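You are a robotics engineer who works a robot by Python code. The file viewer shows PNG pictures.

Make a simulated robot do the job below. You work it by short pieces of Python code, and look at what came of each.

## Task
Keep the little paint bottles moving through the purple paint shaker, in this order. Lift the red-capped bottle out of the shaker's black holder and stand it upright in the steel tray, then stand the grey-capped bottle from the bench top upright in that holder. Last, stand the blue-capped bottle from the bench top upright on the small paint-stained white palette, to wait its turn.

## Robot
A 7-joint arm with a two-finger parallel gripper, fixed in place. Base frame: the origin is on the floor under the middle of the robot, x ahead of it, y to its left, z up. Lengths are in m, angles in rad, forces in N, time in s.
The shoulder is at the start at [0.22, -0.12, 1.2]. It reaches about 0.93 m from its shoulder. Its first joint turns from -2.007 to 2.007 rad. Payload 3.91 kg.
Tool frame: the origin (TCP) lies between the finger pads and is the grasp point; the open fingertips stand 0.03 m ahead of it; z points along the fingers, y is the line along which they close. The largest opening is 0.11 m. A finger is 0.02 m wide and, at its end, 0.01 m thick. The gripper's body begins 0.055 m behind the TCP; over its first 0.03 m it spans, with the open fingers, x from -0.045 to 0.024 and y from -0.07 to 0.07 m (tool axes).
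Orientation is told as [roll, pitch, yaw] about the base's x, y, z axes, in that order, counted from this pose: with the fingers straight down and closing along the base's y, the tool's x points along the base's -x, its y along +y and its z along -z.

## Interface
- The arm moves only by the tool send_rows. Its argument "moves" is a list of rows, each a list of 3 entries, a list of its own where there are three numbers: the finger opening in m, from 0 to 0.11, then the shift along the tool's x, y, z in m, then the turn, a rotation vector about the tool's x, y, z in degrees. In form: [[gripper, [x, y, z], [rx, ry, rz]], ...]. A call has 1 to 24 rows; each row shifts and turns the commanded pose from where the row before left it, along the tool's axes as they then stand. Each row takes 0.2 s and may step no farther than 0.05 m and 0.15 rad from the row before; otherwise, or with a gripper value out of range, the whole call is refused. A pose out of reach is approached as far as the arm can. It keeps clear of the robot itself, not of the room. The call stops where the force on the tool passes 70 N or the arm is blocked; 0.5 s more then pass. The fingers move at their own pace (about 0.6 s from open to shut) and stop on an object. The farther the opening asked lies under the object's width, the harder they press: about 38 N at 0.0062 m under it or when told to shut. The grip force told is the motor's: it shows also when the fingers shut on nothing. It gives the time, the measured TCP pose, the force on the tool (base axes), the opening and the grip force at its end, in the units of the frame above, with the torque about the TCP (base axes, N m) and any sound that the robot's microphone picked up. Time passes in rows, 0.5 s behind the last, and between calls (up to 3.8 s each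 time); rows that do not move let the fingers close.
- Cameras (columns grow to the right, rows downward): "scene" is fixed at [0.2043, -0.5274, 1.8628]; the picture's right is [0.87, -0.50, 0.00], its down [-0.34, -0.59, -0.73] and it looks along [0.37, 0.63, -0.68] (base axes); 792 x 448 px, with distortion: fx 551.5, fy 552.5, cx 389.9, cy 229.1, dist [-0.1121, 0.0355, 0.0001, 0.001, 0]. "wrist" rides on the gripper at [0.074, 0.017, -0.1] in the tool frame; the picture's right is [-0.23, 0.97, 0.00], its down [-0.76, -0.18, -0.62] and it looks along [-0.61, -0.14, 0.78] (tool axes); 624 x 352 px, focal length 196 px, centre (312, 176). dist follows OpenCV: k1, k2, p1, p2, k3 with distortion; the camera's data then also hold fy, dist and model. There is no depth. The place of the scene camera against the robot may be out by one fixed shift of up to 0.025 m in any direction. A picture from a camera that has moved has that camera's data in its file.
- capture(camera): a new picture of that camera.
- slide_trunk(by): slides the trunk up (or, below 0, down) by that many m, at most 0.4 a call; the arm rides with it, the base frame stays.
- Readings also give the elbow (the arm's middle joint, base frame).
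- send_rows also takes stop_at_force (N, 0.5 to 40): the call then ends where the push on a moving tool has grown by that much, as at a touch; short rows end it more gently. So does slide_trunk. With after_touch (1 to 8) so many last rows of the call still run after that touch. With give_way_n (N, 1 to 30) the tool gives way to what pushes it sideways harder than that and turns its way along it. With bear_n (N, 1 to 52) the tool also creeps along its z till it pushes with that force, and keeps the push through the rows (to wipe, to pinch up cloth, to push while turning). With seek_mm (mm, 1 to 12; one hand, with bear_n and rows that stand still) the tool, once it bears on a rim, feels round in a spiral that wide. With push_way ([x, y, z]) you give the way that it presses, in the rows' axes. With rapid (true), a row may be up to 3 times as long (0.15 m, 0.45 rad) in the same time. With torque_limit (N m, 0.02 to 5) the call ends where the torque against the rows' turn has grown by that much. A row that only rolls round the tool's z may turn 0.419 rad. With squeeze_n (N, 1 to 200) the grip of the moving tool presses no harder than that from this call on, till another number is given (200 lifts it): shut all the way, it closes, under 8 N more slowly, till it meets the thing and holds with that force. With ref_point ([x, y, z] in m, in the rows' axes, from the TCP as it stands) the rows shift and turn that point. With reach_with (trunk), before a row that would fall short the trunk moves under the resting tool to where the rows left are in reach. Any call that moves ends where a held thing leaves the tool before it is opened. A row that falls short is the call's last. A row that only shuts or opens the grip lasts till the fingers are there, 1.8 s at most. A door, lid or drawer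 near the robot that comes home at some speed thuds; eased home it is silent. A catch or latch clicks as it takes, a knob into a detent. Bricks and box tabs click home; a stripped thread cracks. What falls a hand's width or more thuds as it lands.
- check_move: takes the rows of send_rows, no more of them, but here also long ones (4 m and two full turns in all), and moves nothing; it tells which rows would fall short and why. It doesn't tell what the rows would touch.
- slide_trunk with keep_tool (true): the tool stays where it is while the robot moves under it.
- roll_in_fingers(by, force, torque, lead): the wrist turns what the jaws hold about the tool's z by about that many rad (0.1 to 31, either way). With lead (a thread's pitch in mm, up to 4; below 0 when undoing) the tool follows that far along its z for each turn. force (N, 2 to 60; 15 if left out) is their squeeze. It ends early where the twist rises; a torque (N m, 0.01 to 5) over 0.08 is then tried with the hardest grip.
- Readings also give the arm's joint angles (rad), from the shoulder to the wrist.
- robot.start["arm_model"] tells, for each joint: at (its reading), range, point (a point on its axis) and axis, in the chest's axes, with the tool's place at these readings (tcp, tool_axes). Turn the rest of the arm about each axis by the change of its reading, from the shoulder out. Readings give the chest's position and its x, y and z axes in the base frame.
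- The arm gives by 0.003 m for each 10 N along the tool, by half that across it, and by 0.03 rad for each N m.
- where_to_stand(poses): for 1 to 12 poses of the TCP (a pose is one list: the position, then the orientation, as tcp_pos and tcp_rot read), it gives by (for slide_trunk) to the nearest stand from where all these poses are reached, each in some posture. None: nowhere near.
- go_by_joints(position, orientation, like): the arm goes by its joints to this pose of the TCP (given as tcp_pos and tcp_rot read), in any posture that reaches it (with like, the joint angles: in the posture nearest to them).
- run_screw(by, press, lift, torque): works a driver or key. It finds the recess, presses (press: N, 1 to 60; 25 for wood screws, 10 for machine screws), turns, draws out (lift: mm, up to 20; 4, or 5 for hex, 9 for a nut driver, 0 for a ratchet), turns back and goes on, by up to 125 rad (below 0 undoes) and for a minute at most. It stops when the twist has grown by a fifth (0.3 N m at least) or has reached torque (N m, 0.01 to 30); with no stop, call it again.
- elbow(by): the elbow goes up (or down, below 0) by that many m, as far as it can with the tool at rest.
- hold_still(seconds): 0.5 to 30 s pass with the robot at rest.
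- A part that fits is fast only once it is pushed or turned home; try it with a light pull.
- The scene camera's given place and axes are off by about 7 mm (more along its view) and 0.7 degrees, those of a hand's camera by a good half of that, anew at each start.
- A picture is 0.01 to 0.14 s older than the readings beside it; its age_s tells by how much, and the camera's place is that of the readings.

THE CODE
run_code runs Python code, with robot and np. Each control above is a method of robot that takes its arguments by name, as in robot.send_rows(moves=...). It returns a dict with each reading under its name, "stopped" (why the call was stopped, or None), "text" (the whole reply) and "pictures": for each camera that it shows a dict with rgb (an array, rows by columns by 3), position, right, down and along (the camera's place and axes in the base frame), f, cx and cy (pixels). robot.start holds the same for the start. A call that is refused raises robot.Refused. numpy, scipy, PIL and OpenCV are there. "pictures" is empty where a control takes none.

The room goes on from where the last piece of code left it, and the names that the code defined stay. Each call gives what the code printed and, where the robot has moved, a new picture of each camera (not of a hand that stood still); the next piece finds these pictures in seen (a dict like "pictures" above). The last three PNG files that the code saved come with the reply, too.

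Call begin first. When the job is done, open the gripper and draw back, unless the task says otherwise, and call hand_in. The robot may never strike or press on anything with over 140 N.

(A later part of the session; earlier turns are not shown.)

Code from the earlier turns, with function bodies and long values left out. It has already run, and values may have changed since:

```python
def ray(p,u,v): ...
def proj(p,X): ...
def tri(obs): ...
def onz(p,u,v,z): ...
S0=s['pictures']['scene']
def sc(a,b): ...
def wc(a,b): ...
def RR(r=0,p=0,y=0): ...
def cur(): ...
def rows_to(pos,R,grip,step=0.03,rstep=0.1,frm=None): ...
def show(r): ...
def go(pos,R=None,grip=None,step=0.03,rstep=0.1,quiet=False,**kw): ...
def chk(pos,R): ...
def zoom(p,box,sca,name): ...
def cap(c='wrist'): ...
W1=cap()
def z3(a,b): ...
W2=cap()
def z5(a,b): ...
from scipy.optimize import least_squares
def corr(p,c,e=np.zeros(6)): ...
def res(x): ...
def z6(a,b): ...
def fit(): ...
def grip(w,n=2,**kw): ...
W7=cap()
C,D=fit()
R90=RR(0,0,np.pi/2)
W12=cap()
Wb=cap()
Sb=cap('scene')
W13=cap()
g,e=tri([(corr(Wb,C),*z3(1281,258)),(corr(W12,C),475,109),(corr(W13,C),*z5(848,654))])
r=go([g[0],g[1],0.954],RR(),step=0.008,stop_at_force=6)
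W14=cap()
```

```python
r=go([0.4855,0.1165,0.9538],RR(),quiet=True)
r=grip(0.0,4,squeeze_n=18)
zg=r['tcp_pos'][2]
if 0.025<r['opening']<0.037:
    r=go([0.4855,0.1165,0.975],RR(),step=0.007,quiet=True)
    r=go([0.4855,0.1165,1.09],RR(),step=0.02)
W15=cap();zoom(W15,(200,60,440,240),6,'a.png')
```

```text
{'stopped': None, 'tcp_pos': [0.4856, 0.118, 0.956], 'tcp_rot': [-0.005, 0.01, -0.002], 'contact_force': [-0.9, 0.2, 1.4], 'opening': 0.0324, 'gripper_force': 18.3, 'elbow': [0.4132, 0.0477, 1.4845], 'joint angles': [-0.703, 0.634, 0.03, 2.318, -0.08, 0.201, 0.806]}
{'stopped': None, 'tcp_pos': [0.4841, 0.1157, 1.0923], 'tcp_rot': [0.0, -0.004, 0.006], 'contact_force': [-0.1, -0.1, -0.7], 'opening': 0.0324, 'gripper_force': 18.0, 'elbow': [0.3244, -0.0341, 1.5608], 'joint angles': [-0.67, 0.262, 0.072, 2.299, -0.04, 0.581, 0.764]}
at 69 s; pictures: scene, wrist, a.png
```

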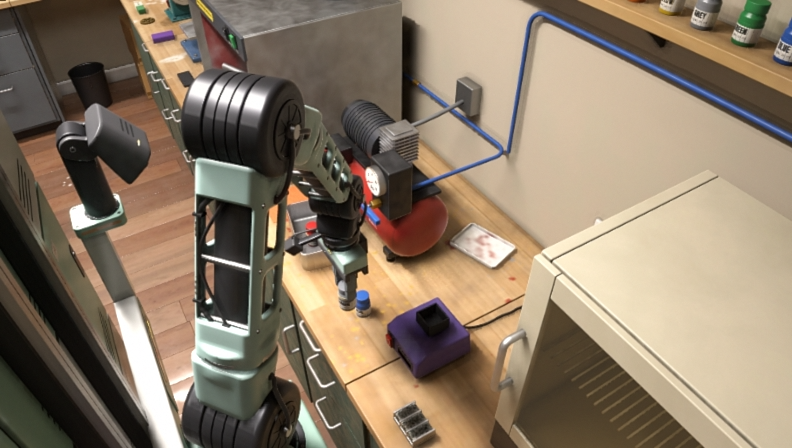

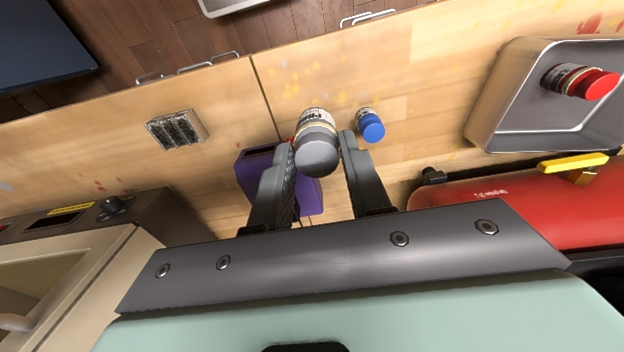

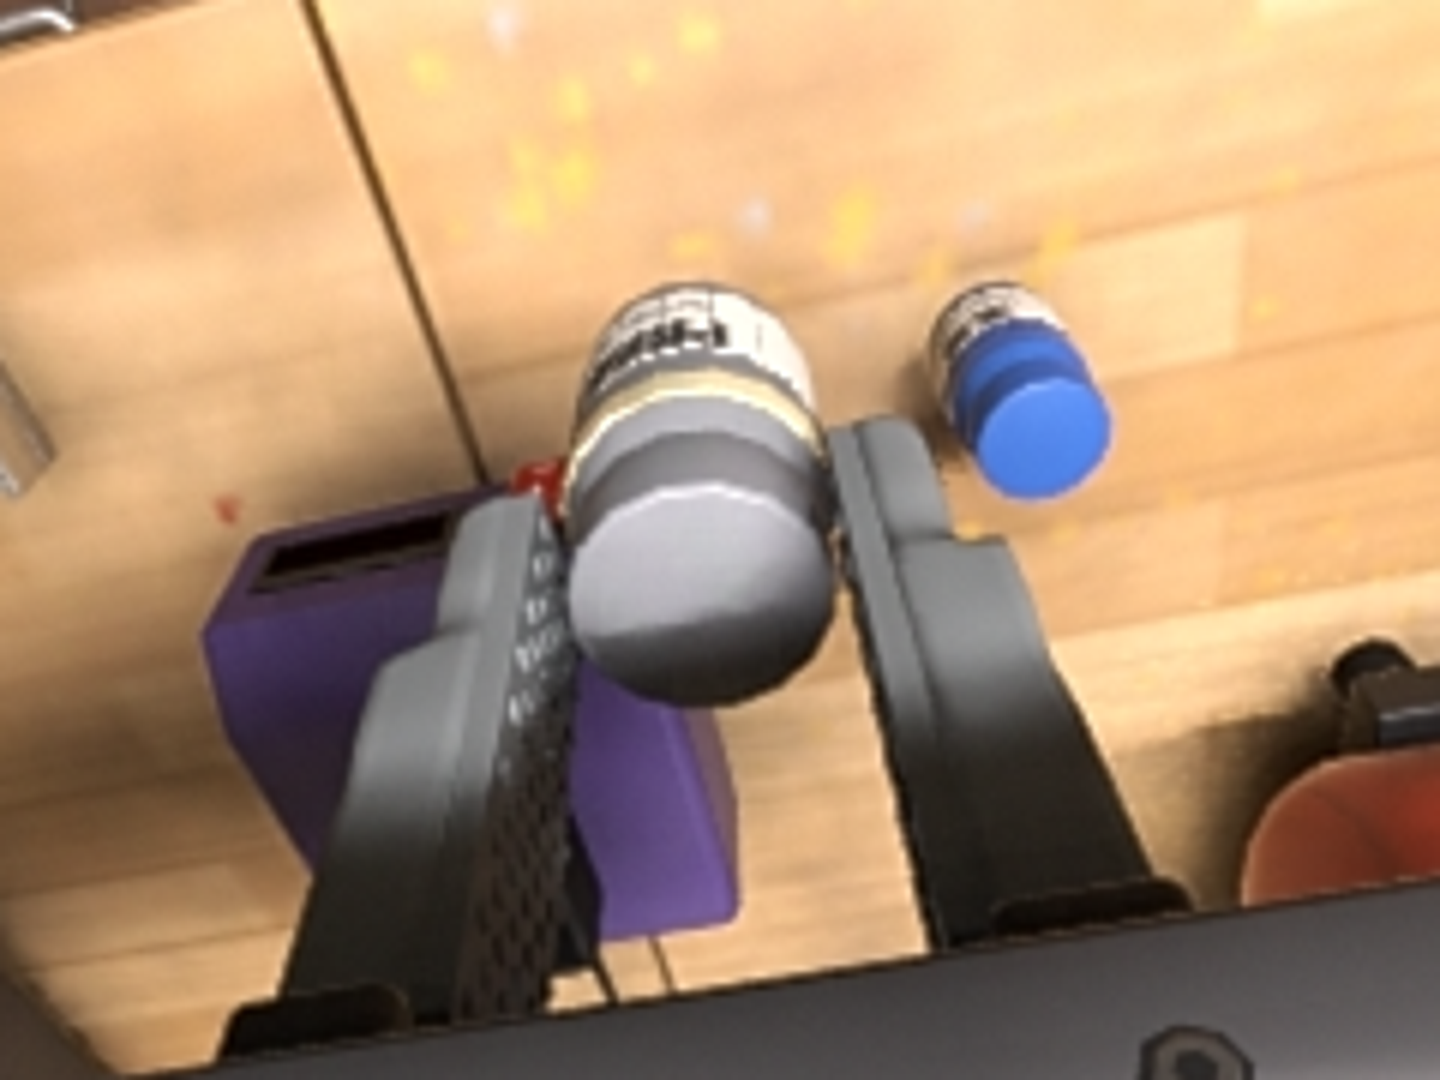

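```python
r=go([0.6305,0.030,1.10],RR(),step=0.02,quiet=True)
r=go([0.6305,0.030,1.070],RR(),step=0.008,stop_at_force=5)
robot.hold_still(seconds=0.5)
W16=cap();zoom(W16,(200,60,440,240),6,'a.png')
S16=cap('scene');zoom(S16,(380,240,500,350),8,'b.png')
Q=corr(W16,C)
for n in('h--','h++'):
    uv=proj(Q,D[n]);print(n,(uv[0]-200+5/12)*6,(uv[1]-60+5/12)*6)
```

```text
{'stopped': None, 'tcp_pos': [0.6318, 0.0303, 1.0674], 'tcp_rot': [0.0, 0.001, -0.002], 'contact_force': [0.7, 0.5, -1.9], 'opening': 0.0324, 'gripper_force': 18.4, 'elbow': [0.4145, -0.0526, 1.5234], 'joint angles': [-0.316, 0.469, 0.047, 2.037, -0.037, 0.635, 0.387]}
h-- 480.01410371216 229.17502570250844
h++ 855.0525680278283 450.2689993488044
at 73 s; pictures: scene, wrist, a.png, b.png
```

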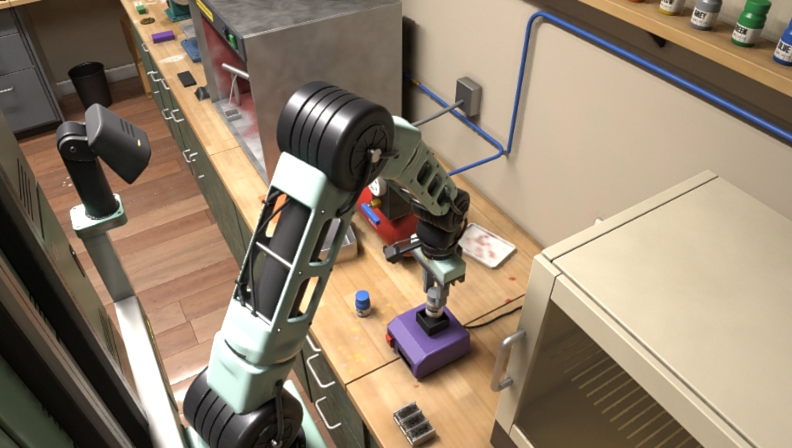

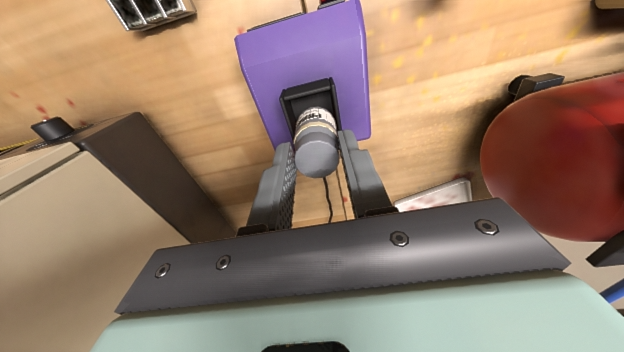

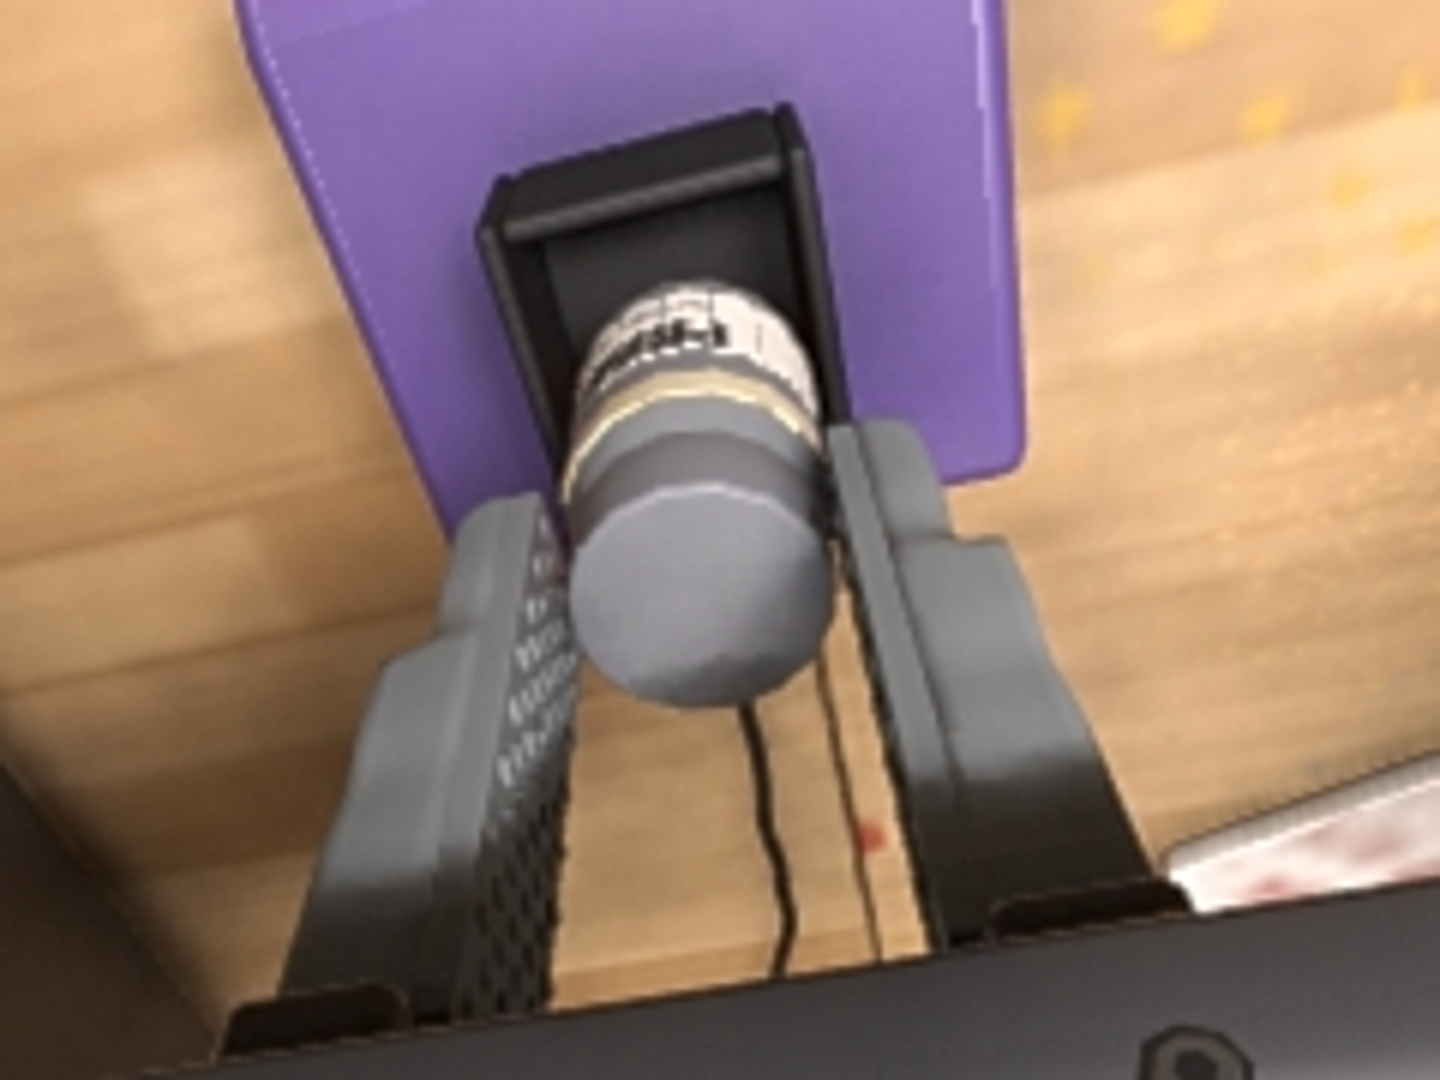

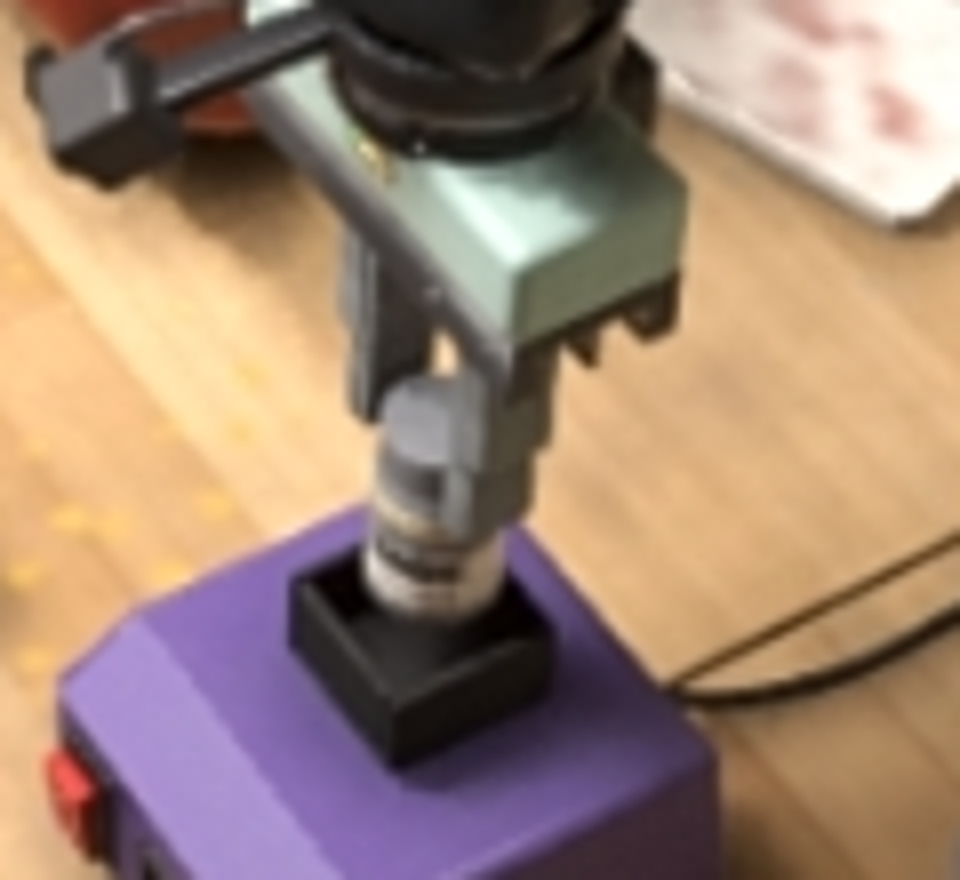

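```python
r=go([0.6302,0.0299,1.066],RR(),step=0.002)
p,_=cur()
r=go([p[0],p[1],1.048],RR(),step=0.002,stop_at_force=3.5)
if not r['stopped']:
    r=go([0.6302,0.0299,1.026],RR(),step=0.0015,stop_at_force=3.5)
W17=cap();zoom(W17,(200,60,440,240),6,'a.png')
S17=cap('scene');zoom(S17,(380,240,500,350),8,'b.png')
```

```text
{'stopped': None, 'tcp_pos': [0.6299, 0.0306, 1.0677], 'tcp_rot': [0.0, 0.001, -0.002], 'contact_force': [0.1, -0.8, -0.6], 'opening': 0.0324, 'gripper_force': 18.3, 'elbow': [0.415, -0.0507, 1.5221], 'joint angles': [-0.316, 0.468, 0.047, 2.046, -0.037, 0.628, 0.387]}
{'stopped': None, 'tcp_pos': [0.6312, 0.0301, 1.0464], 'tcp_rot': [0.0, 0.001, -0.002], 'contact_force': [1.2, 0.0, -0.4], 'opening': 0.0324, 'gripper_force': 18.4, 'elbow': [0.4308, -0.0491, 1.5146], 'joint angles': [-0.318, 0.508, 0.044, 2.056, -0.04, 0.578, 0.389]}
{'stopped': "stopped in row 9: the force on the tool changed by as much as was asked; the commanded pose now lies on the row's line, as far along as the tool got", 'tcp_pos': [0.6287, 0.0319, 1.0366], 'tcp_rot': [0.0, 0.001, 0.0], 'contact_force': [0.6, 0.7, 0.4], 'opening': 0.0324, 'gripper_force': 18.3, 'elbow': [0.435, -0.0473, 1.51], 'joint angles': [-0.323, 0.529, 0.042, 2.059, -0.04, 0.553, 0.394]}
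at 78 s; pictures: scene, wrist, a.png, b.png
```

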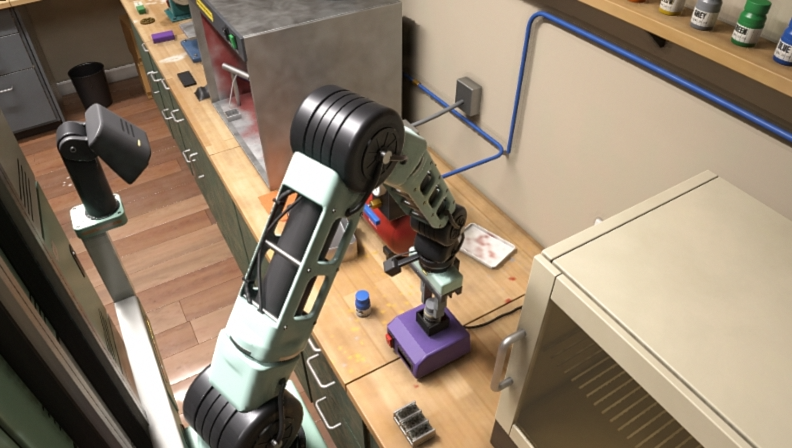

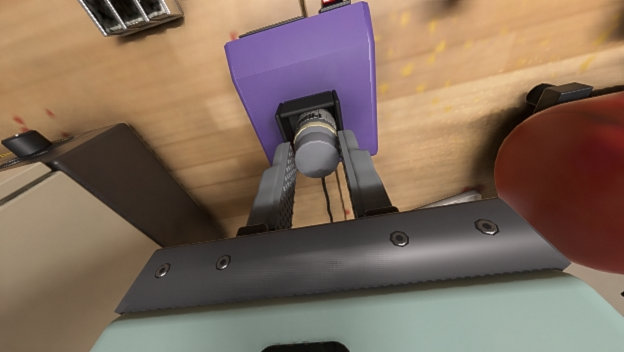

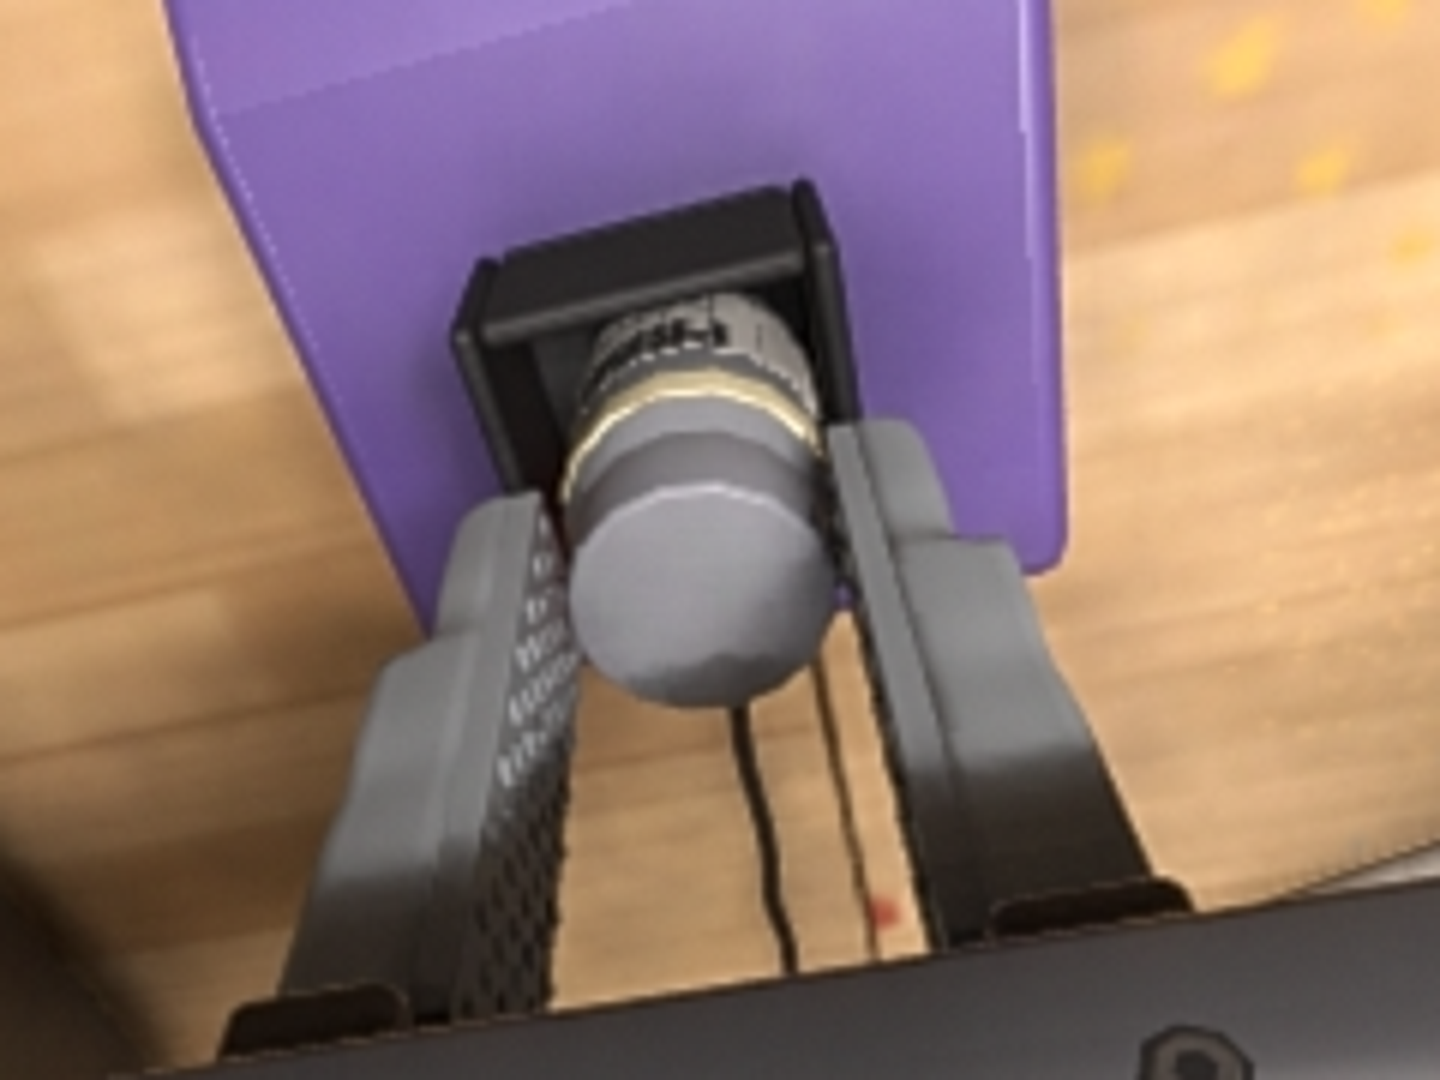

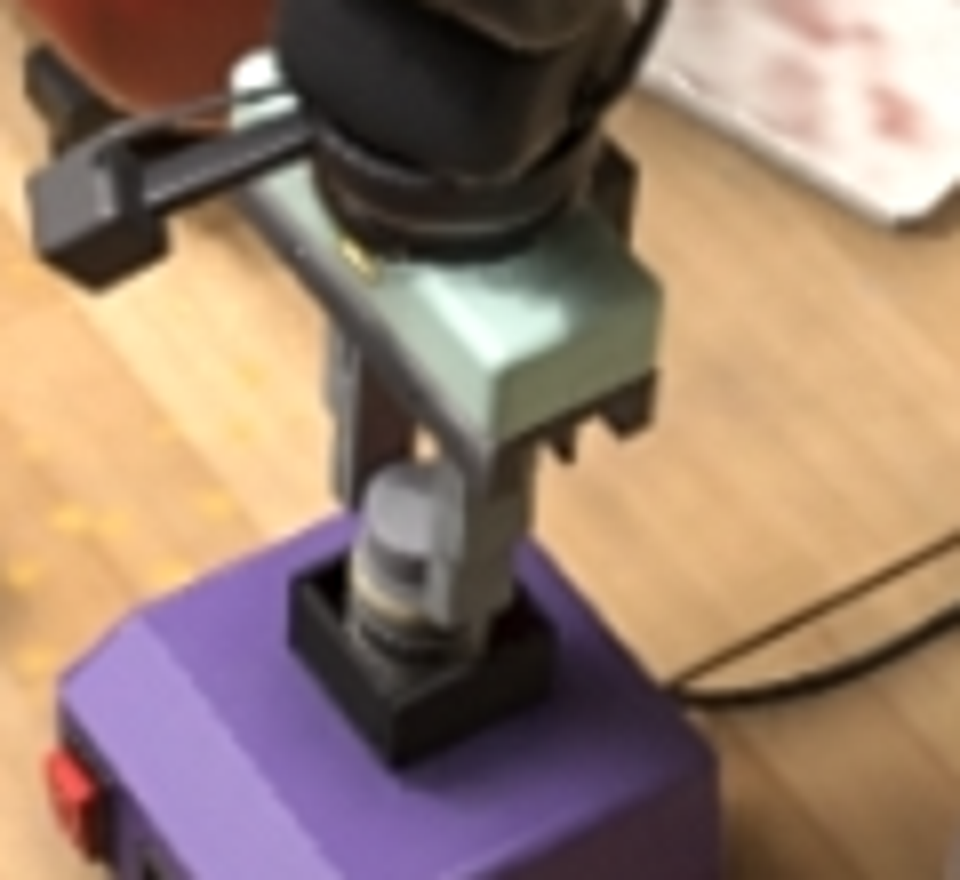

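```python
r=grip(0.039,2);r=grip(0.06,2)
p,_=cur()
r=go([p[0],p[1],1.075],RR(),step=0.01,quiet=True)
r=go([0.61,0.06,1.10],RR(),step=0.02)
W18=cap();zoom(W18,(150,0,474,220),5,'a.png')
S18=cap('scene');zoom(S18,(330,200,540,390),6,'b.png')
```

```text
{'stopped': None, 'tcp_pos': [0.6282, 0.0316, 1.0369], 'tcp_rot': [0.001, 0.001, 0.008], 'contact_force': [-0.5, -0.3, -0.6], 'opening': 0.0395, 'gripper_force': 0.0, 'elbow': [0.4323, -0.0495, 1.5109], 'joint angles': [-0.319, 0.527, 0.044, 2.061, -0.042, 0.553, 0.386]}
{'stopped': None, 'tcp_pos': [0.6284, 0.0318, 1.0367], 'tcp_rot': [0.001, 0.001, 0.006], 'contact_force': [0.6, -0.4, 0.4], 'opening': 0.0603, 'gripper_force': 0.0, 'elbow': [0.4323, -0.0495, 1.5109], 'joint angles': [-0.319, 0.529, 0.045, 2.061, -0.042, 0.555, 0.386]}
{'stopped': None, 'tcp_pos': [0.608, 0.0601, 1.0999], 'tcp_rot': [0.0, 0.001, 0.0], 'contact_force': [0.4, -0.4, -0.3], 'opening': 0.0603, 'gripper_force': 0.1, 'elbow': [0.3832, -0.0502, 1.5405], 'joint angles': [-0.386, 0.384, 0.059, 2.051, -0.033, 0.707, 0.466]}
at 83 s; pictures: scene, wrist, a.png, b.png
```

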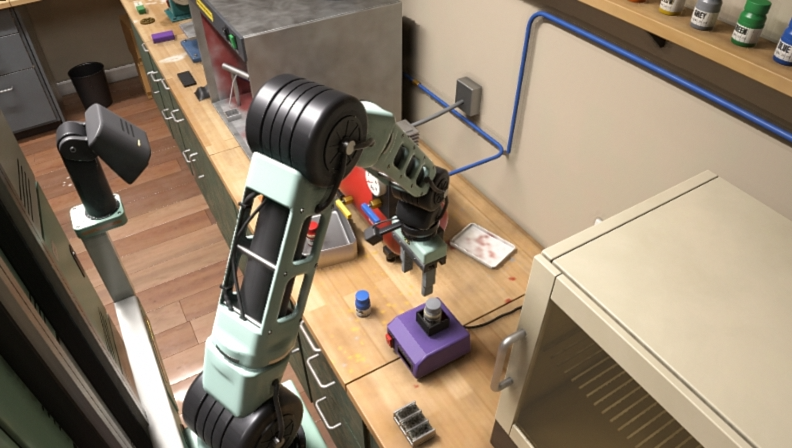

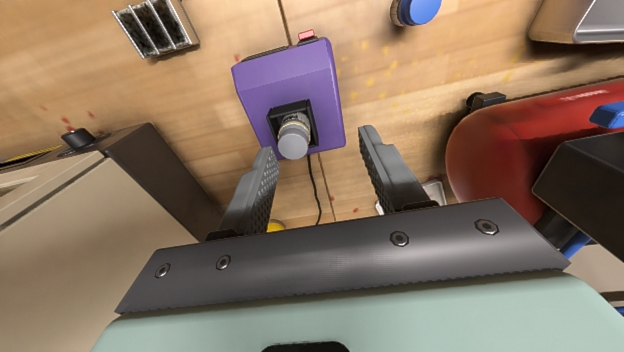

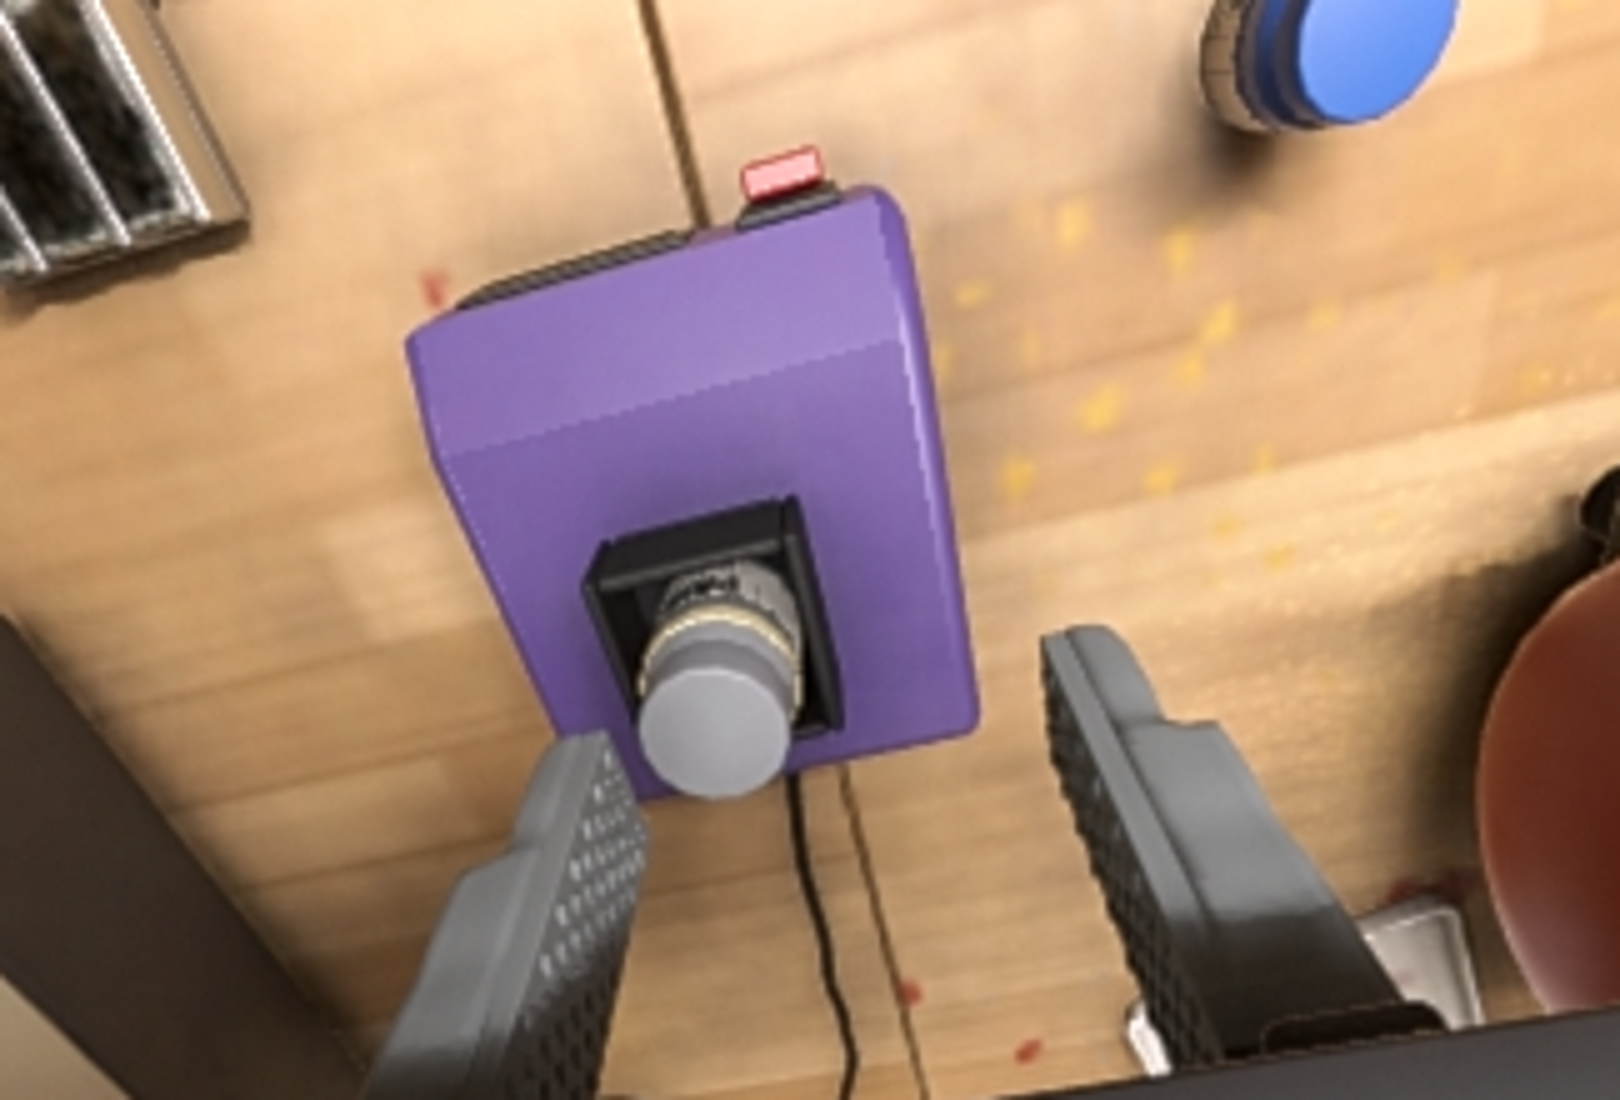

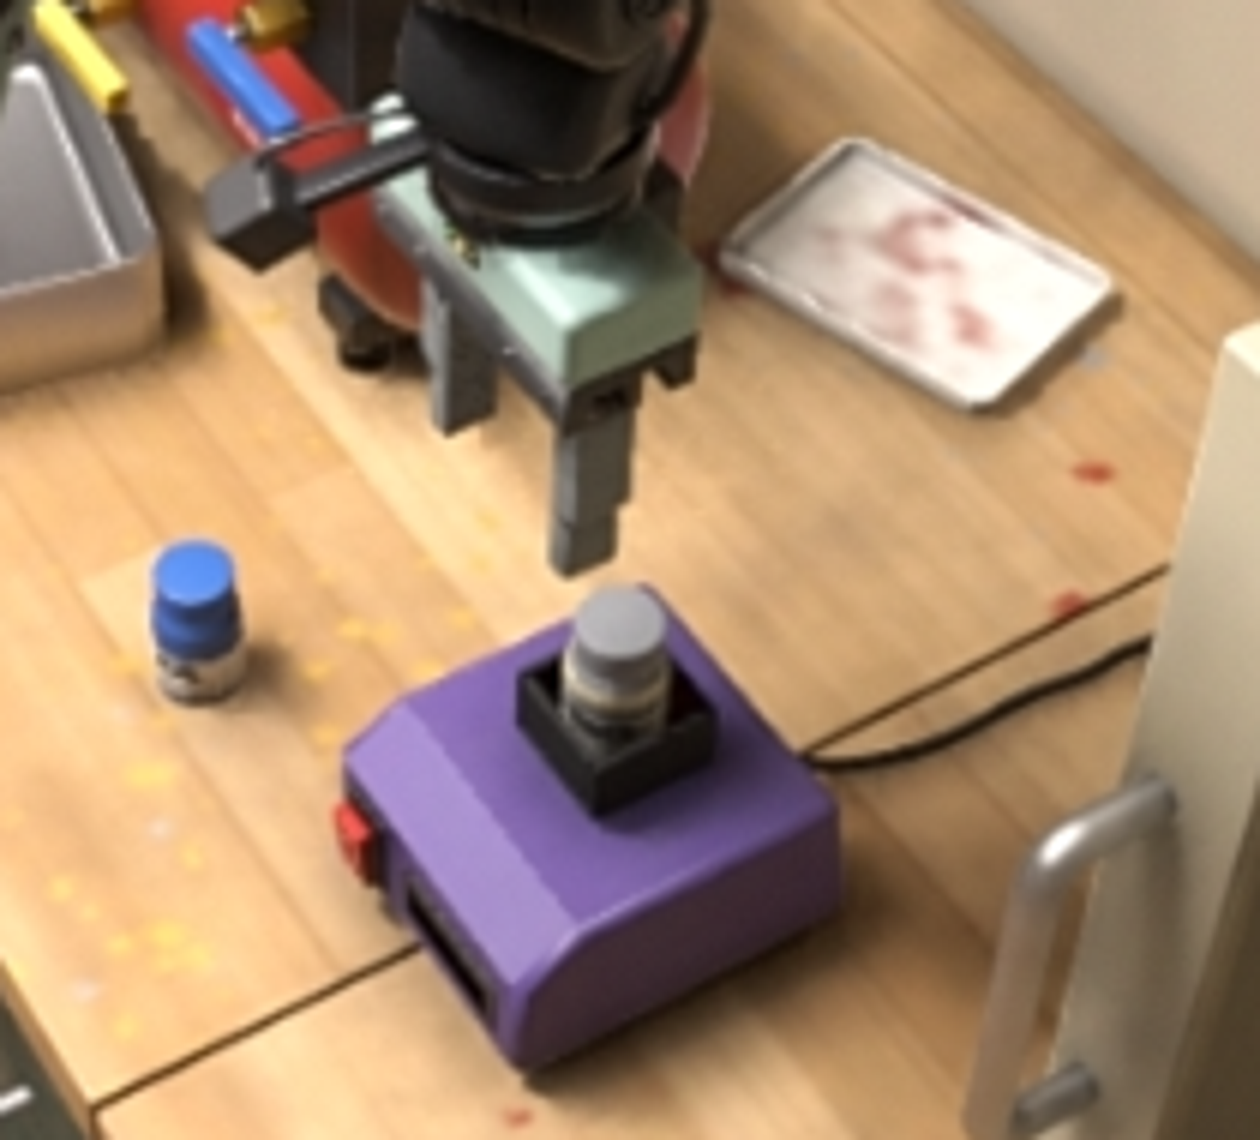

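```python
# refine scene camera with the fitted points
SP={'red':sc(734,615),'grey':sc(549,636),'blue':sc(449,582),'seam':sc(385,940),'spotA':sc(665,945),'spotS':sc(1032,603),'spotB':sc(1048,514),'pal':sc(975,470)}
f=lambda c:np.r_[c[:3]/.01,c[3:]/.012,np.concatenate([(proj(corr(S0,c),D[n])-uv)/.7 for n,uv in SP.items()])]
so=least_squares(f,np.zeros(6));CS=so.x;print(CS.round(4),so.fun[6:].round(1));SS=corr(S0,CS)
def onx(p,u,v,x):
    o,d=ray(p,u,v);return (o+d*(x-o[0])/d[0]).round(4)
print('wall',onz(SS,*sc(1180,390),0.88))
for x in(1.0,1.02,1.04):print('pipe end',onx(SS,505,152,x))
for x in(0.70,0.72,0.74):print('pipe start',onx(SS,416,187,x))
print('blue handle',tri([(corr(W1,C),*z3(1545,455)),(SS,*sc(455,222))]))
print('box corner',tri([(corr(W2,C),535,163),(SS,*sc(560,280))]))
pc=[onz(SS,*sc(*uv),0.888) for uv in[(800,375),(890,293),(1065,390),(975,472)]];print(pc,np.mean(pc,0))
zoom(W2,(424,30,624,330),4,'a.png');zoom(W7,(424,30,624,330),4,'b.png')
print(robot.where_to_stand(poses=[[0.91,0.2,0.96,0,0,0],[0.91,0.2,1.1,0,0,0]])['text'])
```

```text
[0.0018 0.002  0.0061 0.0049 0.0052 0.0117] [ 0.5  1.1  0.1 -0.6 -0.4  0.3 -0.1  0.1 -0.2 -0.8 -0.9 -0.6  0.1  0.
  1.   0.6]
wall [1.0471 0.13   0.88  ]
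pipe end [1.     0.277  1.0999]
pipe end [1.02   0.2972 1.0808]
pipe end [1.04   0.3175 1.0616]
pipe start [0.7    0.2086 1.1606]
pipe start [0.72   0.2384 1.1323]
pipe start [0.74   0.2682 1.104 ]
blue handle (array([0.6277, 0.3074, 1.0746]), [0.0017, 0.0017])
box corner (array([0.5976, 0.1256, 1.1722]), [0.0108, 0.0108])
[array([0.8421, 0.2596, 0.888 ]), array([0.9376, 0.2924, 0.888 ]), array([0.9775, 0.1624, 0.888 ]), array([0.8844, 0.136 , 0.888 ])] [0.9104 0.2126 0.888 ]
by: None
at 83 s; pictures: scene, wrist, a.png, b.png
```

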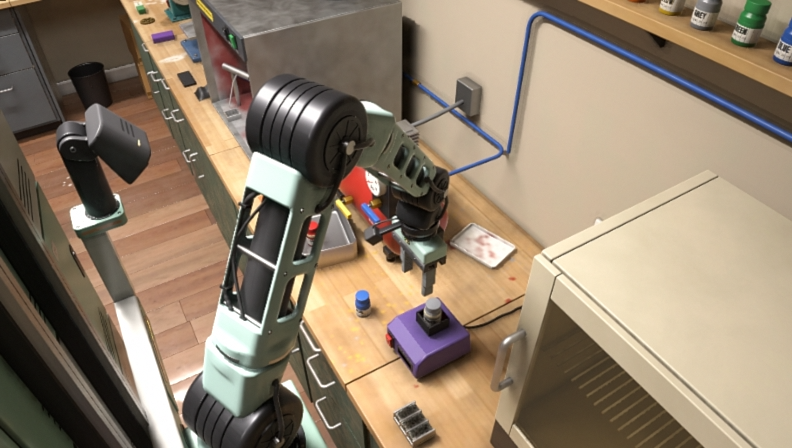

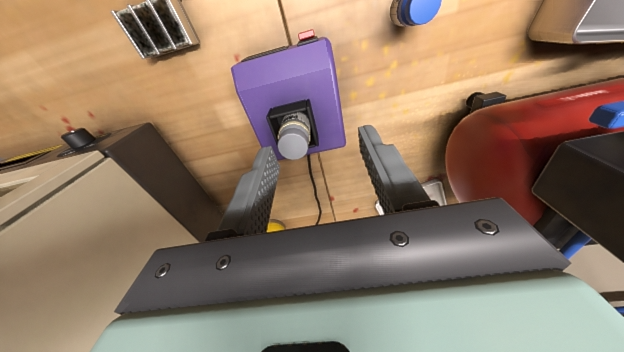

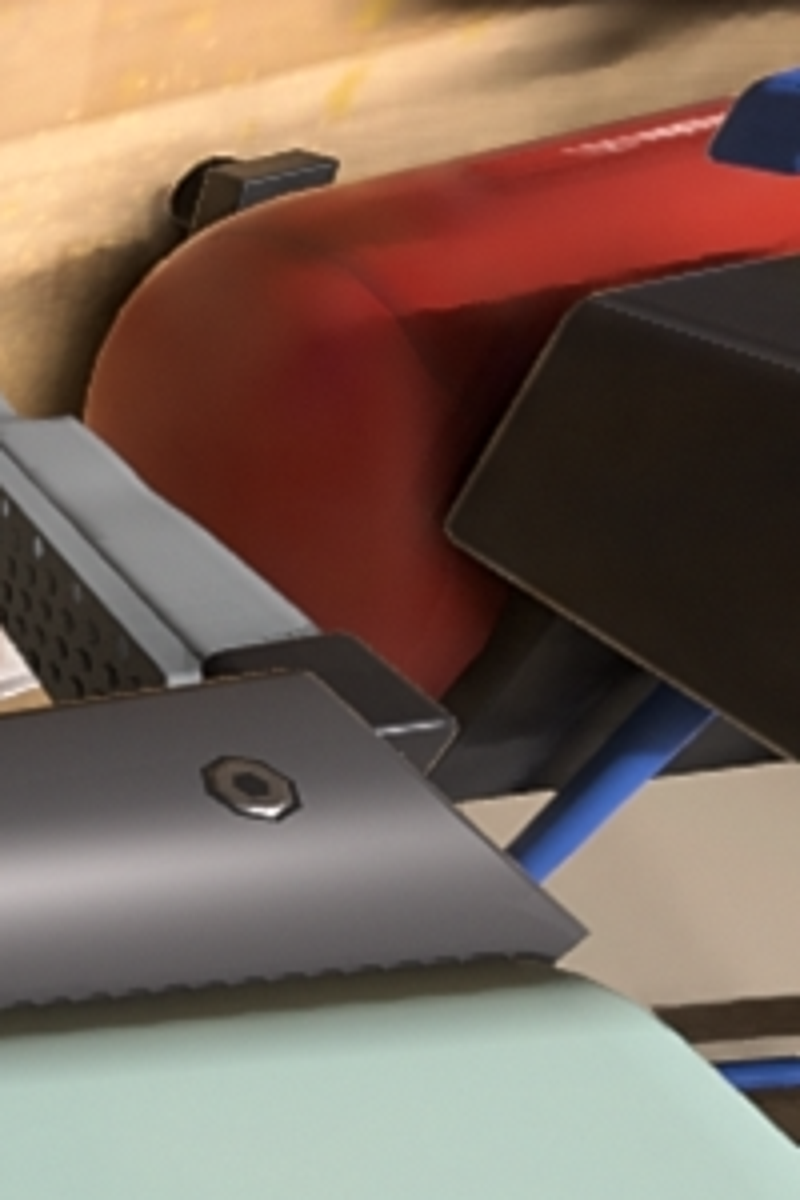

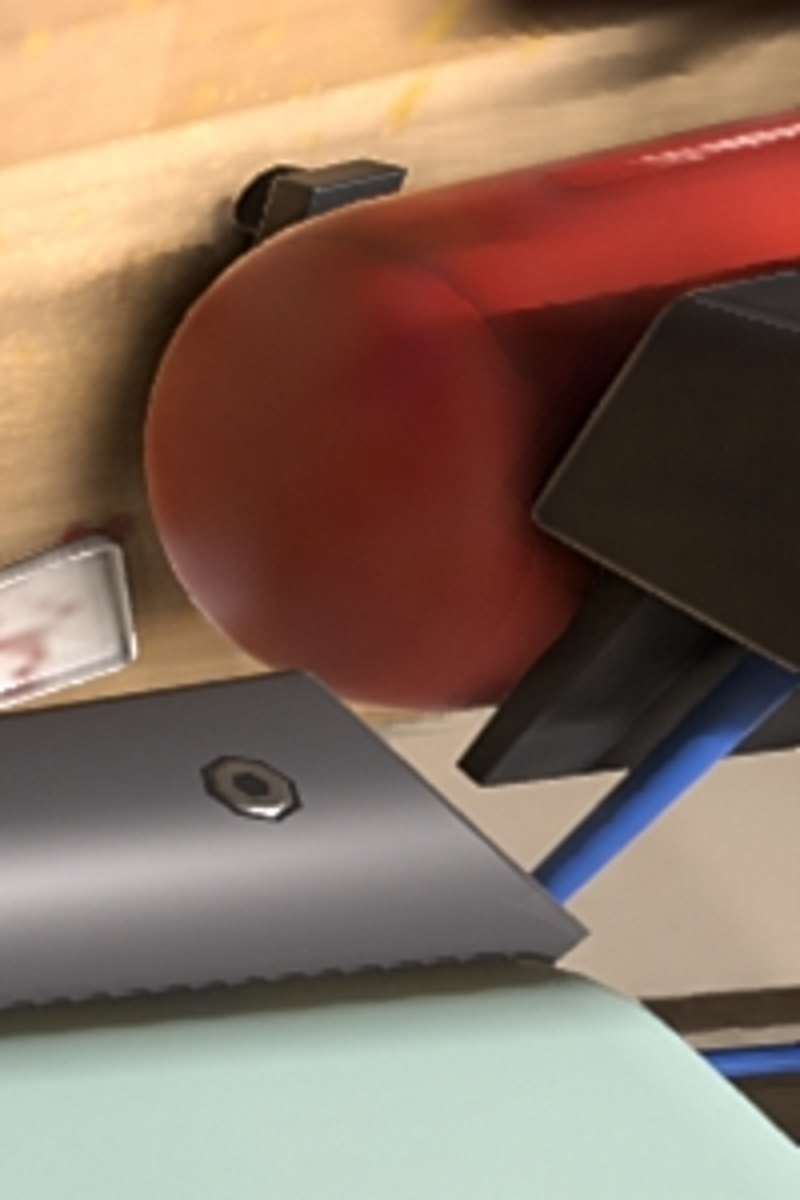

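```python
def z4(a,b):return(424+a/4-.4,30+b/4-.4)
Q2=corr(W2,C);Q7=corr(W7,C)
print('box far',tri([(Q2,*z4(447,530)),(Q7,*z4(535,517)),(SS,*sc(645,250))]))
print('box near',tri([(Q2,*z4(585,300)),(Q7,*z4(678,298)),(SS,*sc(560,280))]))
print('plate',tri([(Q7,*z4(470,775)),(SS,*sc(765,165))]))
o,d1=ray(Q7,*z4(775,665));_,d2=ray(Q7,*z4(550,885));n=np.cross(d1,d2)
for uv in[(416,187),(460,170),(500,153)]:
    o2,d=ray(SS,*uv);print('pipe',(o2+d*((o-o2)@n)/(d@n)).round(3))
for x in(.72,.75,.78):print('tank',onx(Q7,*z4(145,450),x))
def RT(tilt,yaw): return RR(0,-np.radians(tilt),np.radians(yaw))
print(RT(30,25).round(2))
for tilt in(15,20,25,30,35,40):
  for yaw in(25,40):
    t=robot.where_to_stand(poses=[[0.915,0.205,z,0,-np.radians(tilt),np.radians(yaw)] for z in(0.94,1.05)]+[[0.551,0.185,0.94,0,-np.radians(tilt),np.radians(yaw)]])['text']
    print(tilt,yaw,t)
```

```text
box far (array([0.7213, 0.2594, 1.0468]), [0.0008, 0.0005, 0.0011])
box near (array([0.6668, 0.2625, 1.0452]), [0.0013, 0.0005, 0.0018])
plate (array([0.812 , 0.2725, 1.0608]), [0.0002, 0.0002])
pipe [0.757 0.293 1.081]
pipe [0.881 0.295 1.08 ]
pipe [1.015 0.309 1.072]
tank [0.72   0.1995 0.9898]
tank [0.75   0.2285 0.9482]
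tank [0.78   0.2575 0.9066]
[[-0.78 -0.42  0.45]
 [-0.37  0.91  0.21]
 [-0.5   0.   -0.87]]
15 25 by: None
15 40 by: None
20 25 by: None
20 40 by: None
25 25 by: 0.0
25 40 by: 0.0
30 25 by: 0.0
30 40 by: 0.0
35 25 by: 0.0
35 40 by: 0.0
40 25 by: 0.0
40 40 by: 0.0
at 83 s; pictures: scene, wrist
```

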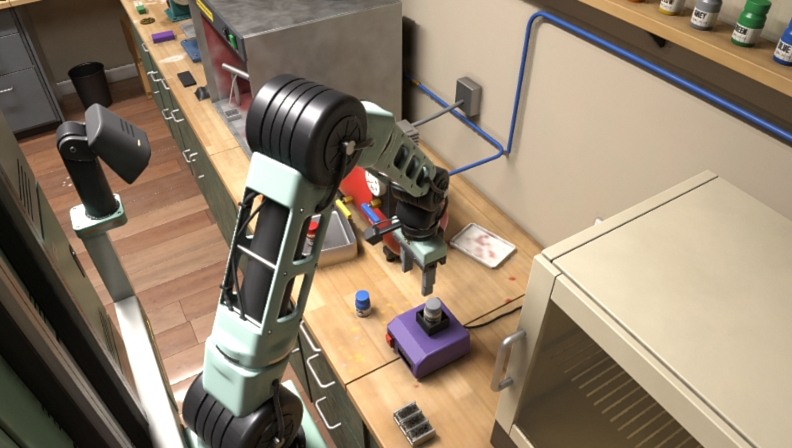

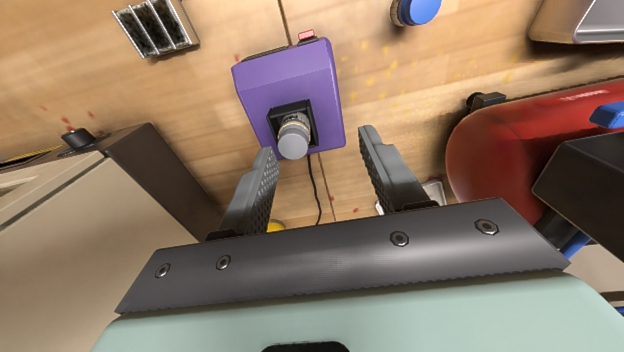

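```python
Rp=RT(35,20)
b=D['blue'].copy()
tp=np.array([b[0],b[1],0.930])-0.023*Rp[:,2];print(tp)
r=go([0.55,0.15,1.10],RR(),quiet=True)
chk(tp,Rp)
r=go(tp+[0,0,0.11],Rp,quiet=True)
r=go(tp+[0,0,0.045],Rp,step=0.012)
robot.hold_still(seconds=0.5)
W19=cap();zoom(W19,(150,0,474,220),5,'a.png')
```

```text
[0.5386843  0.18077964 0.9488405 ]
every row is in reach
{'stopped': None, 'tcp_pos': [0.5395, 0.1816, 0.9949], 'tcp_rot': [-0.003, -0.609, 0.345], 'contact_force': [0.8, 0.2, 0.0], 'opening': 0.0603, 'gripper_force': 0.1, 'elbow': [0.2692, 0.152, 1.4637], 'joint angles': [-1.475, 0.73, -0.663, 2.389, -0.105, -0.356, 0.817]}
at 89 s; pictures: scene, wrist, a.png
```

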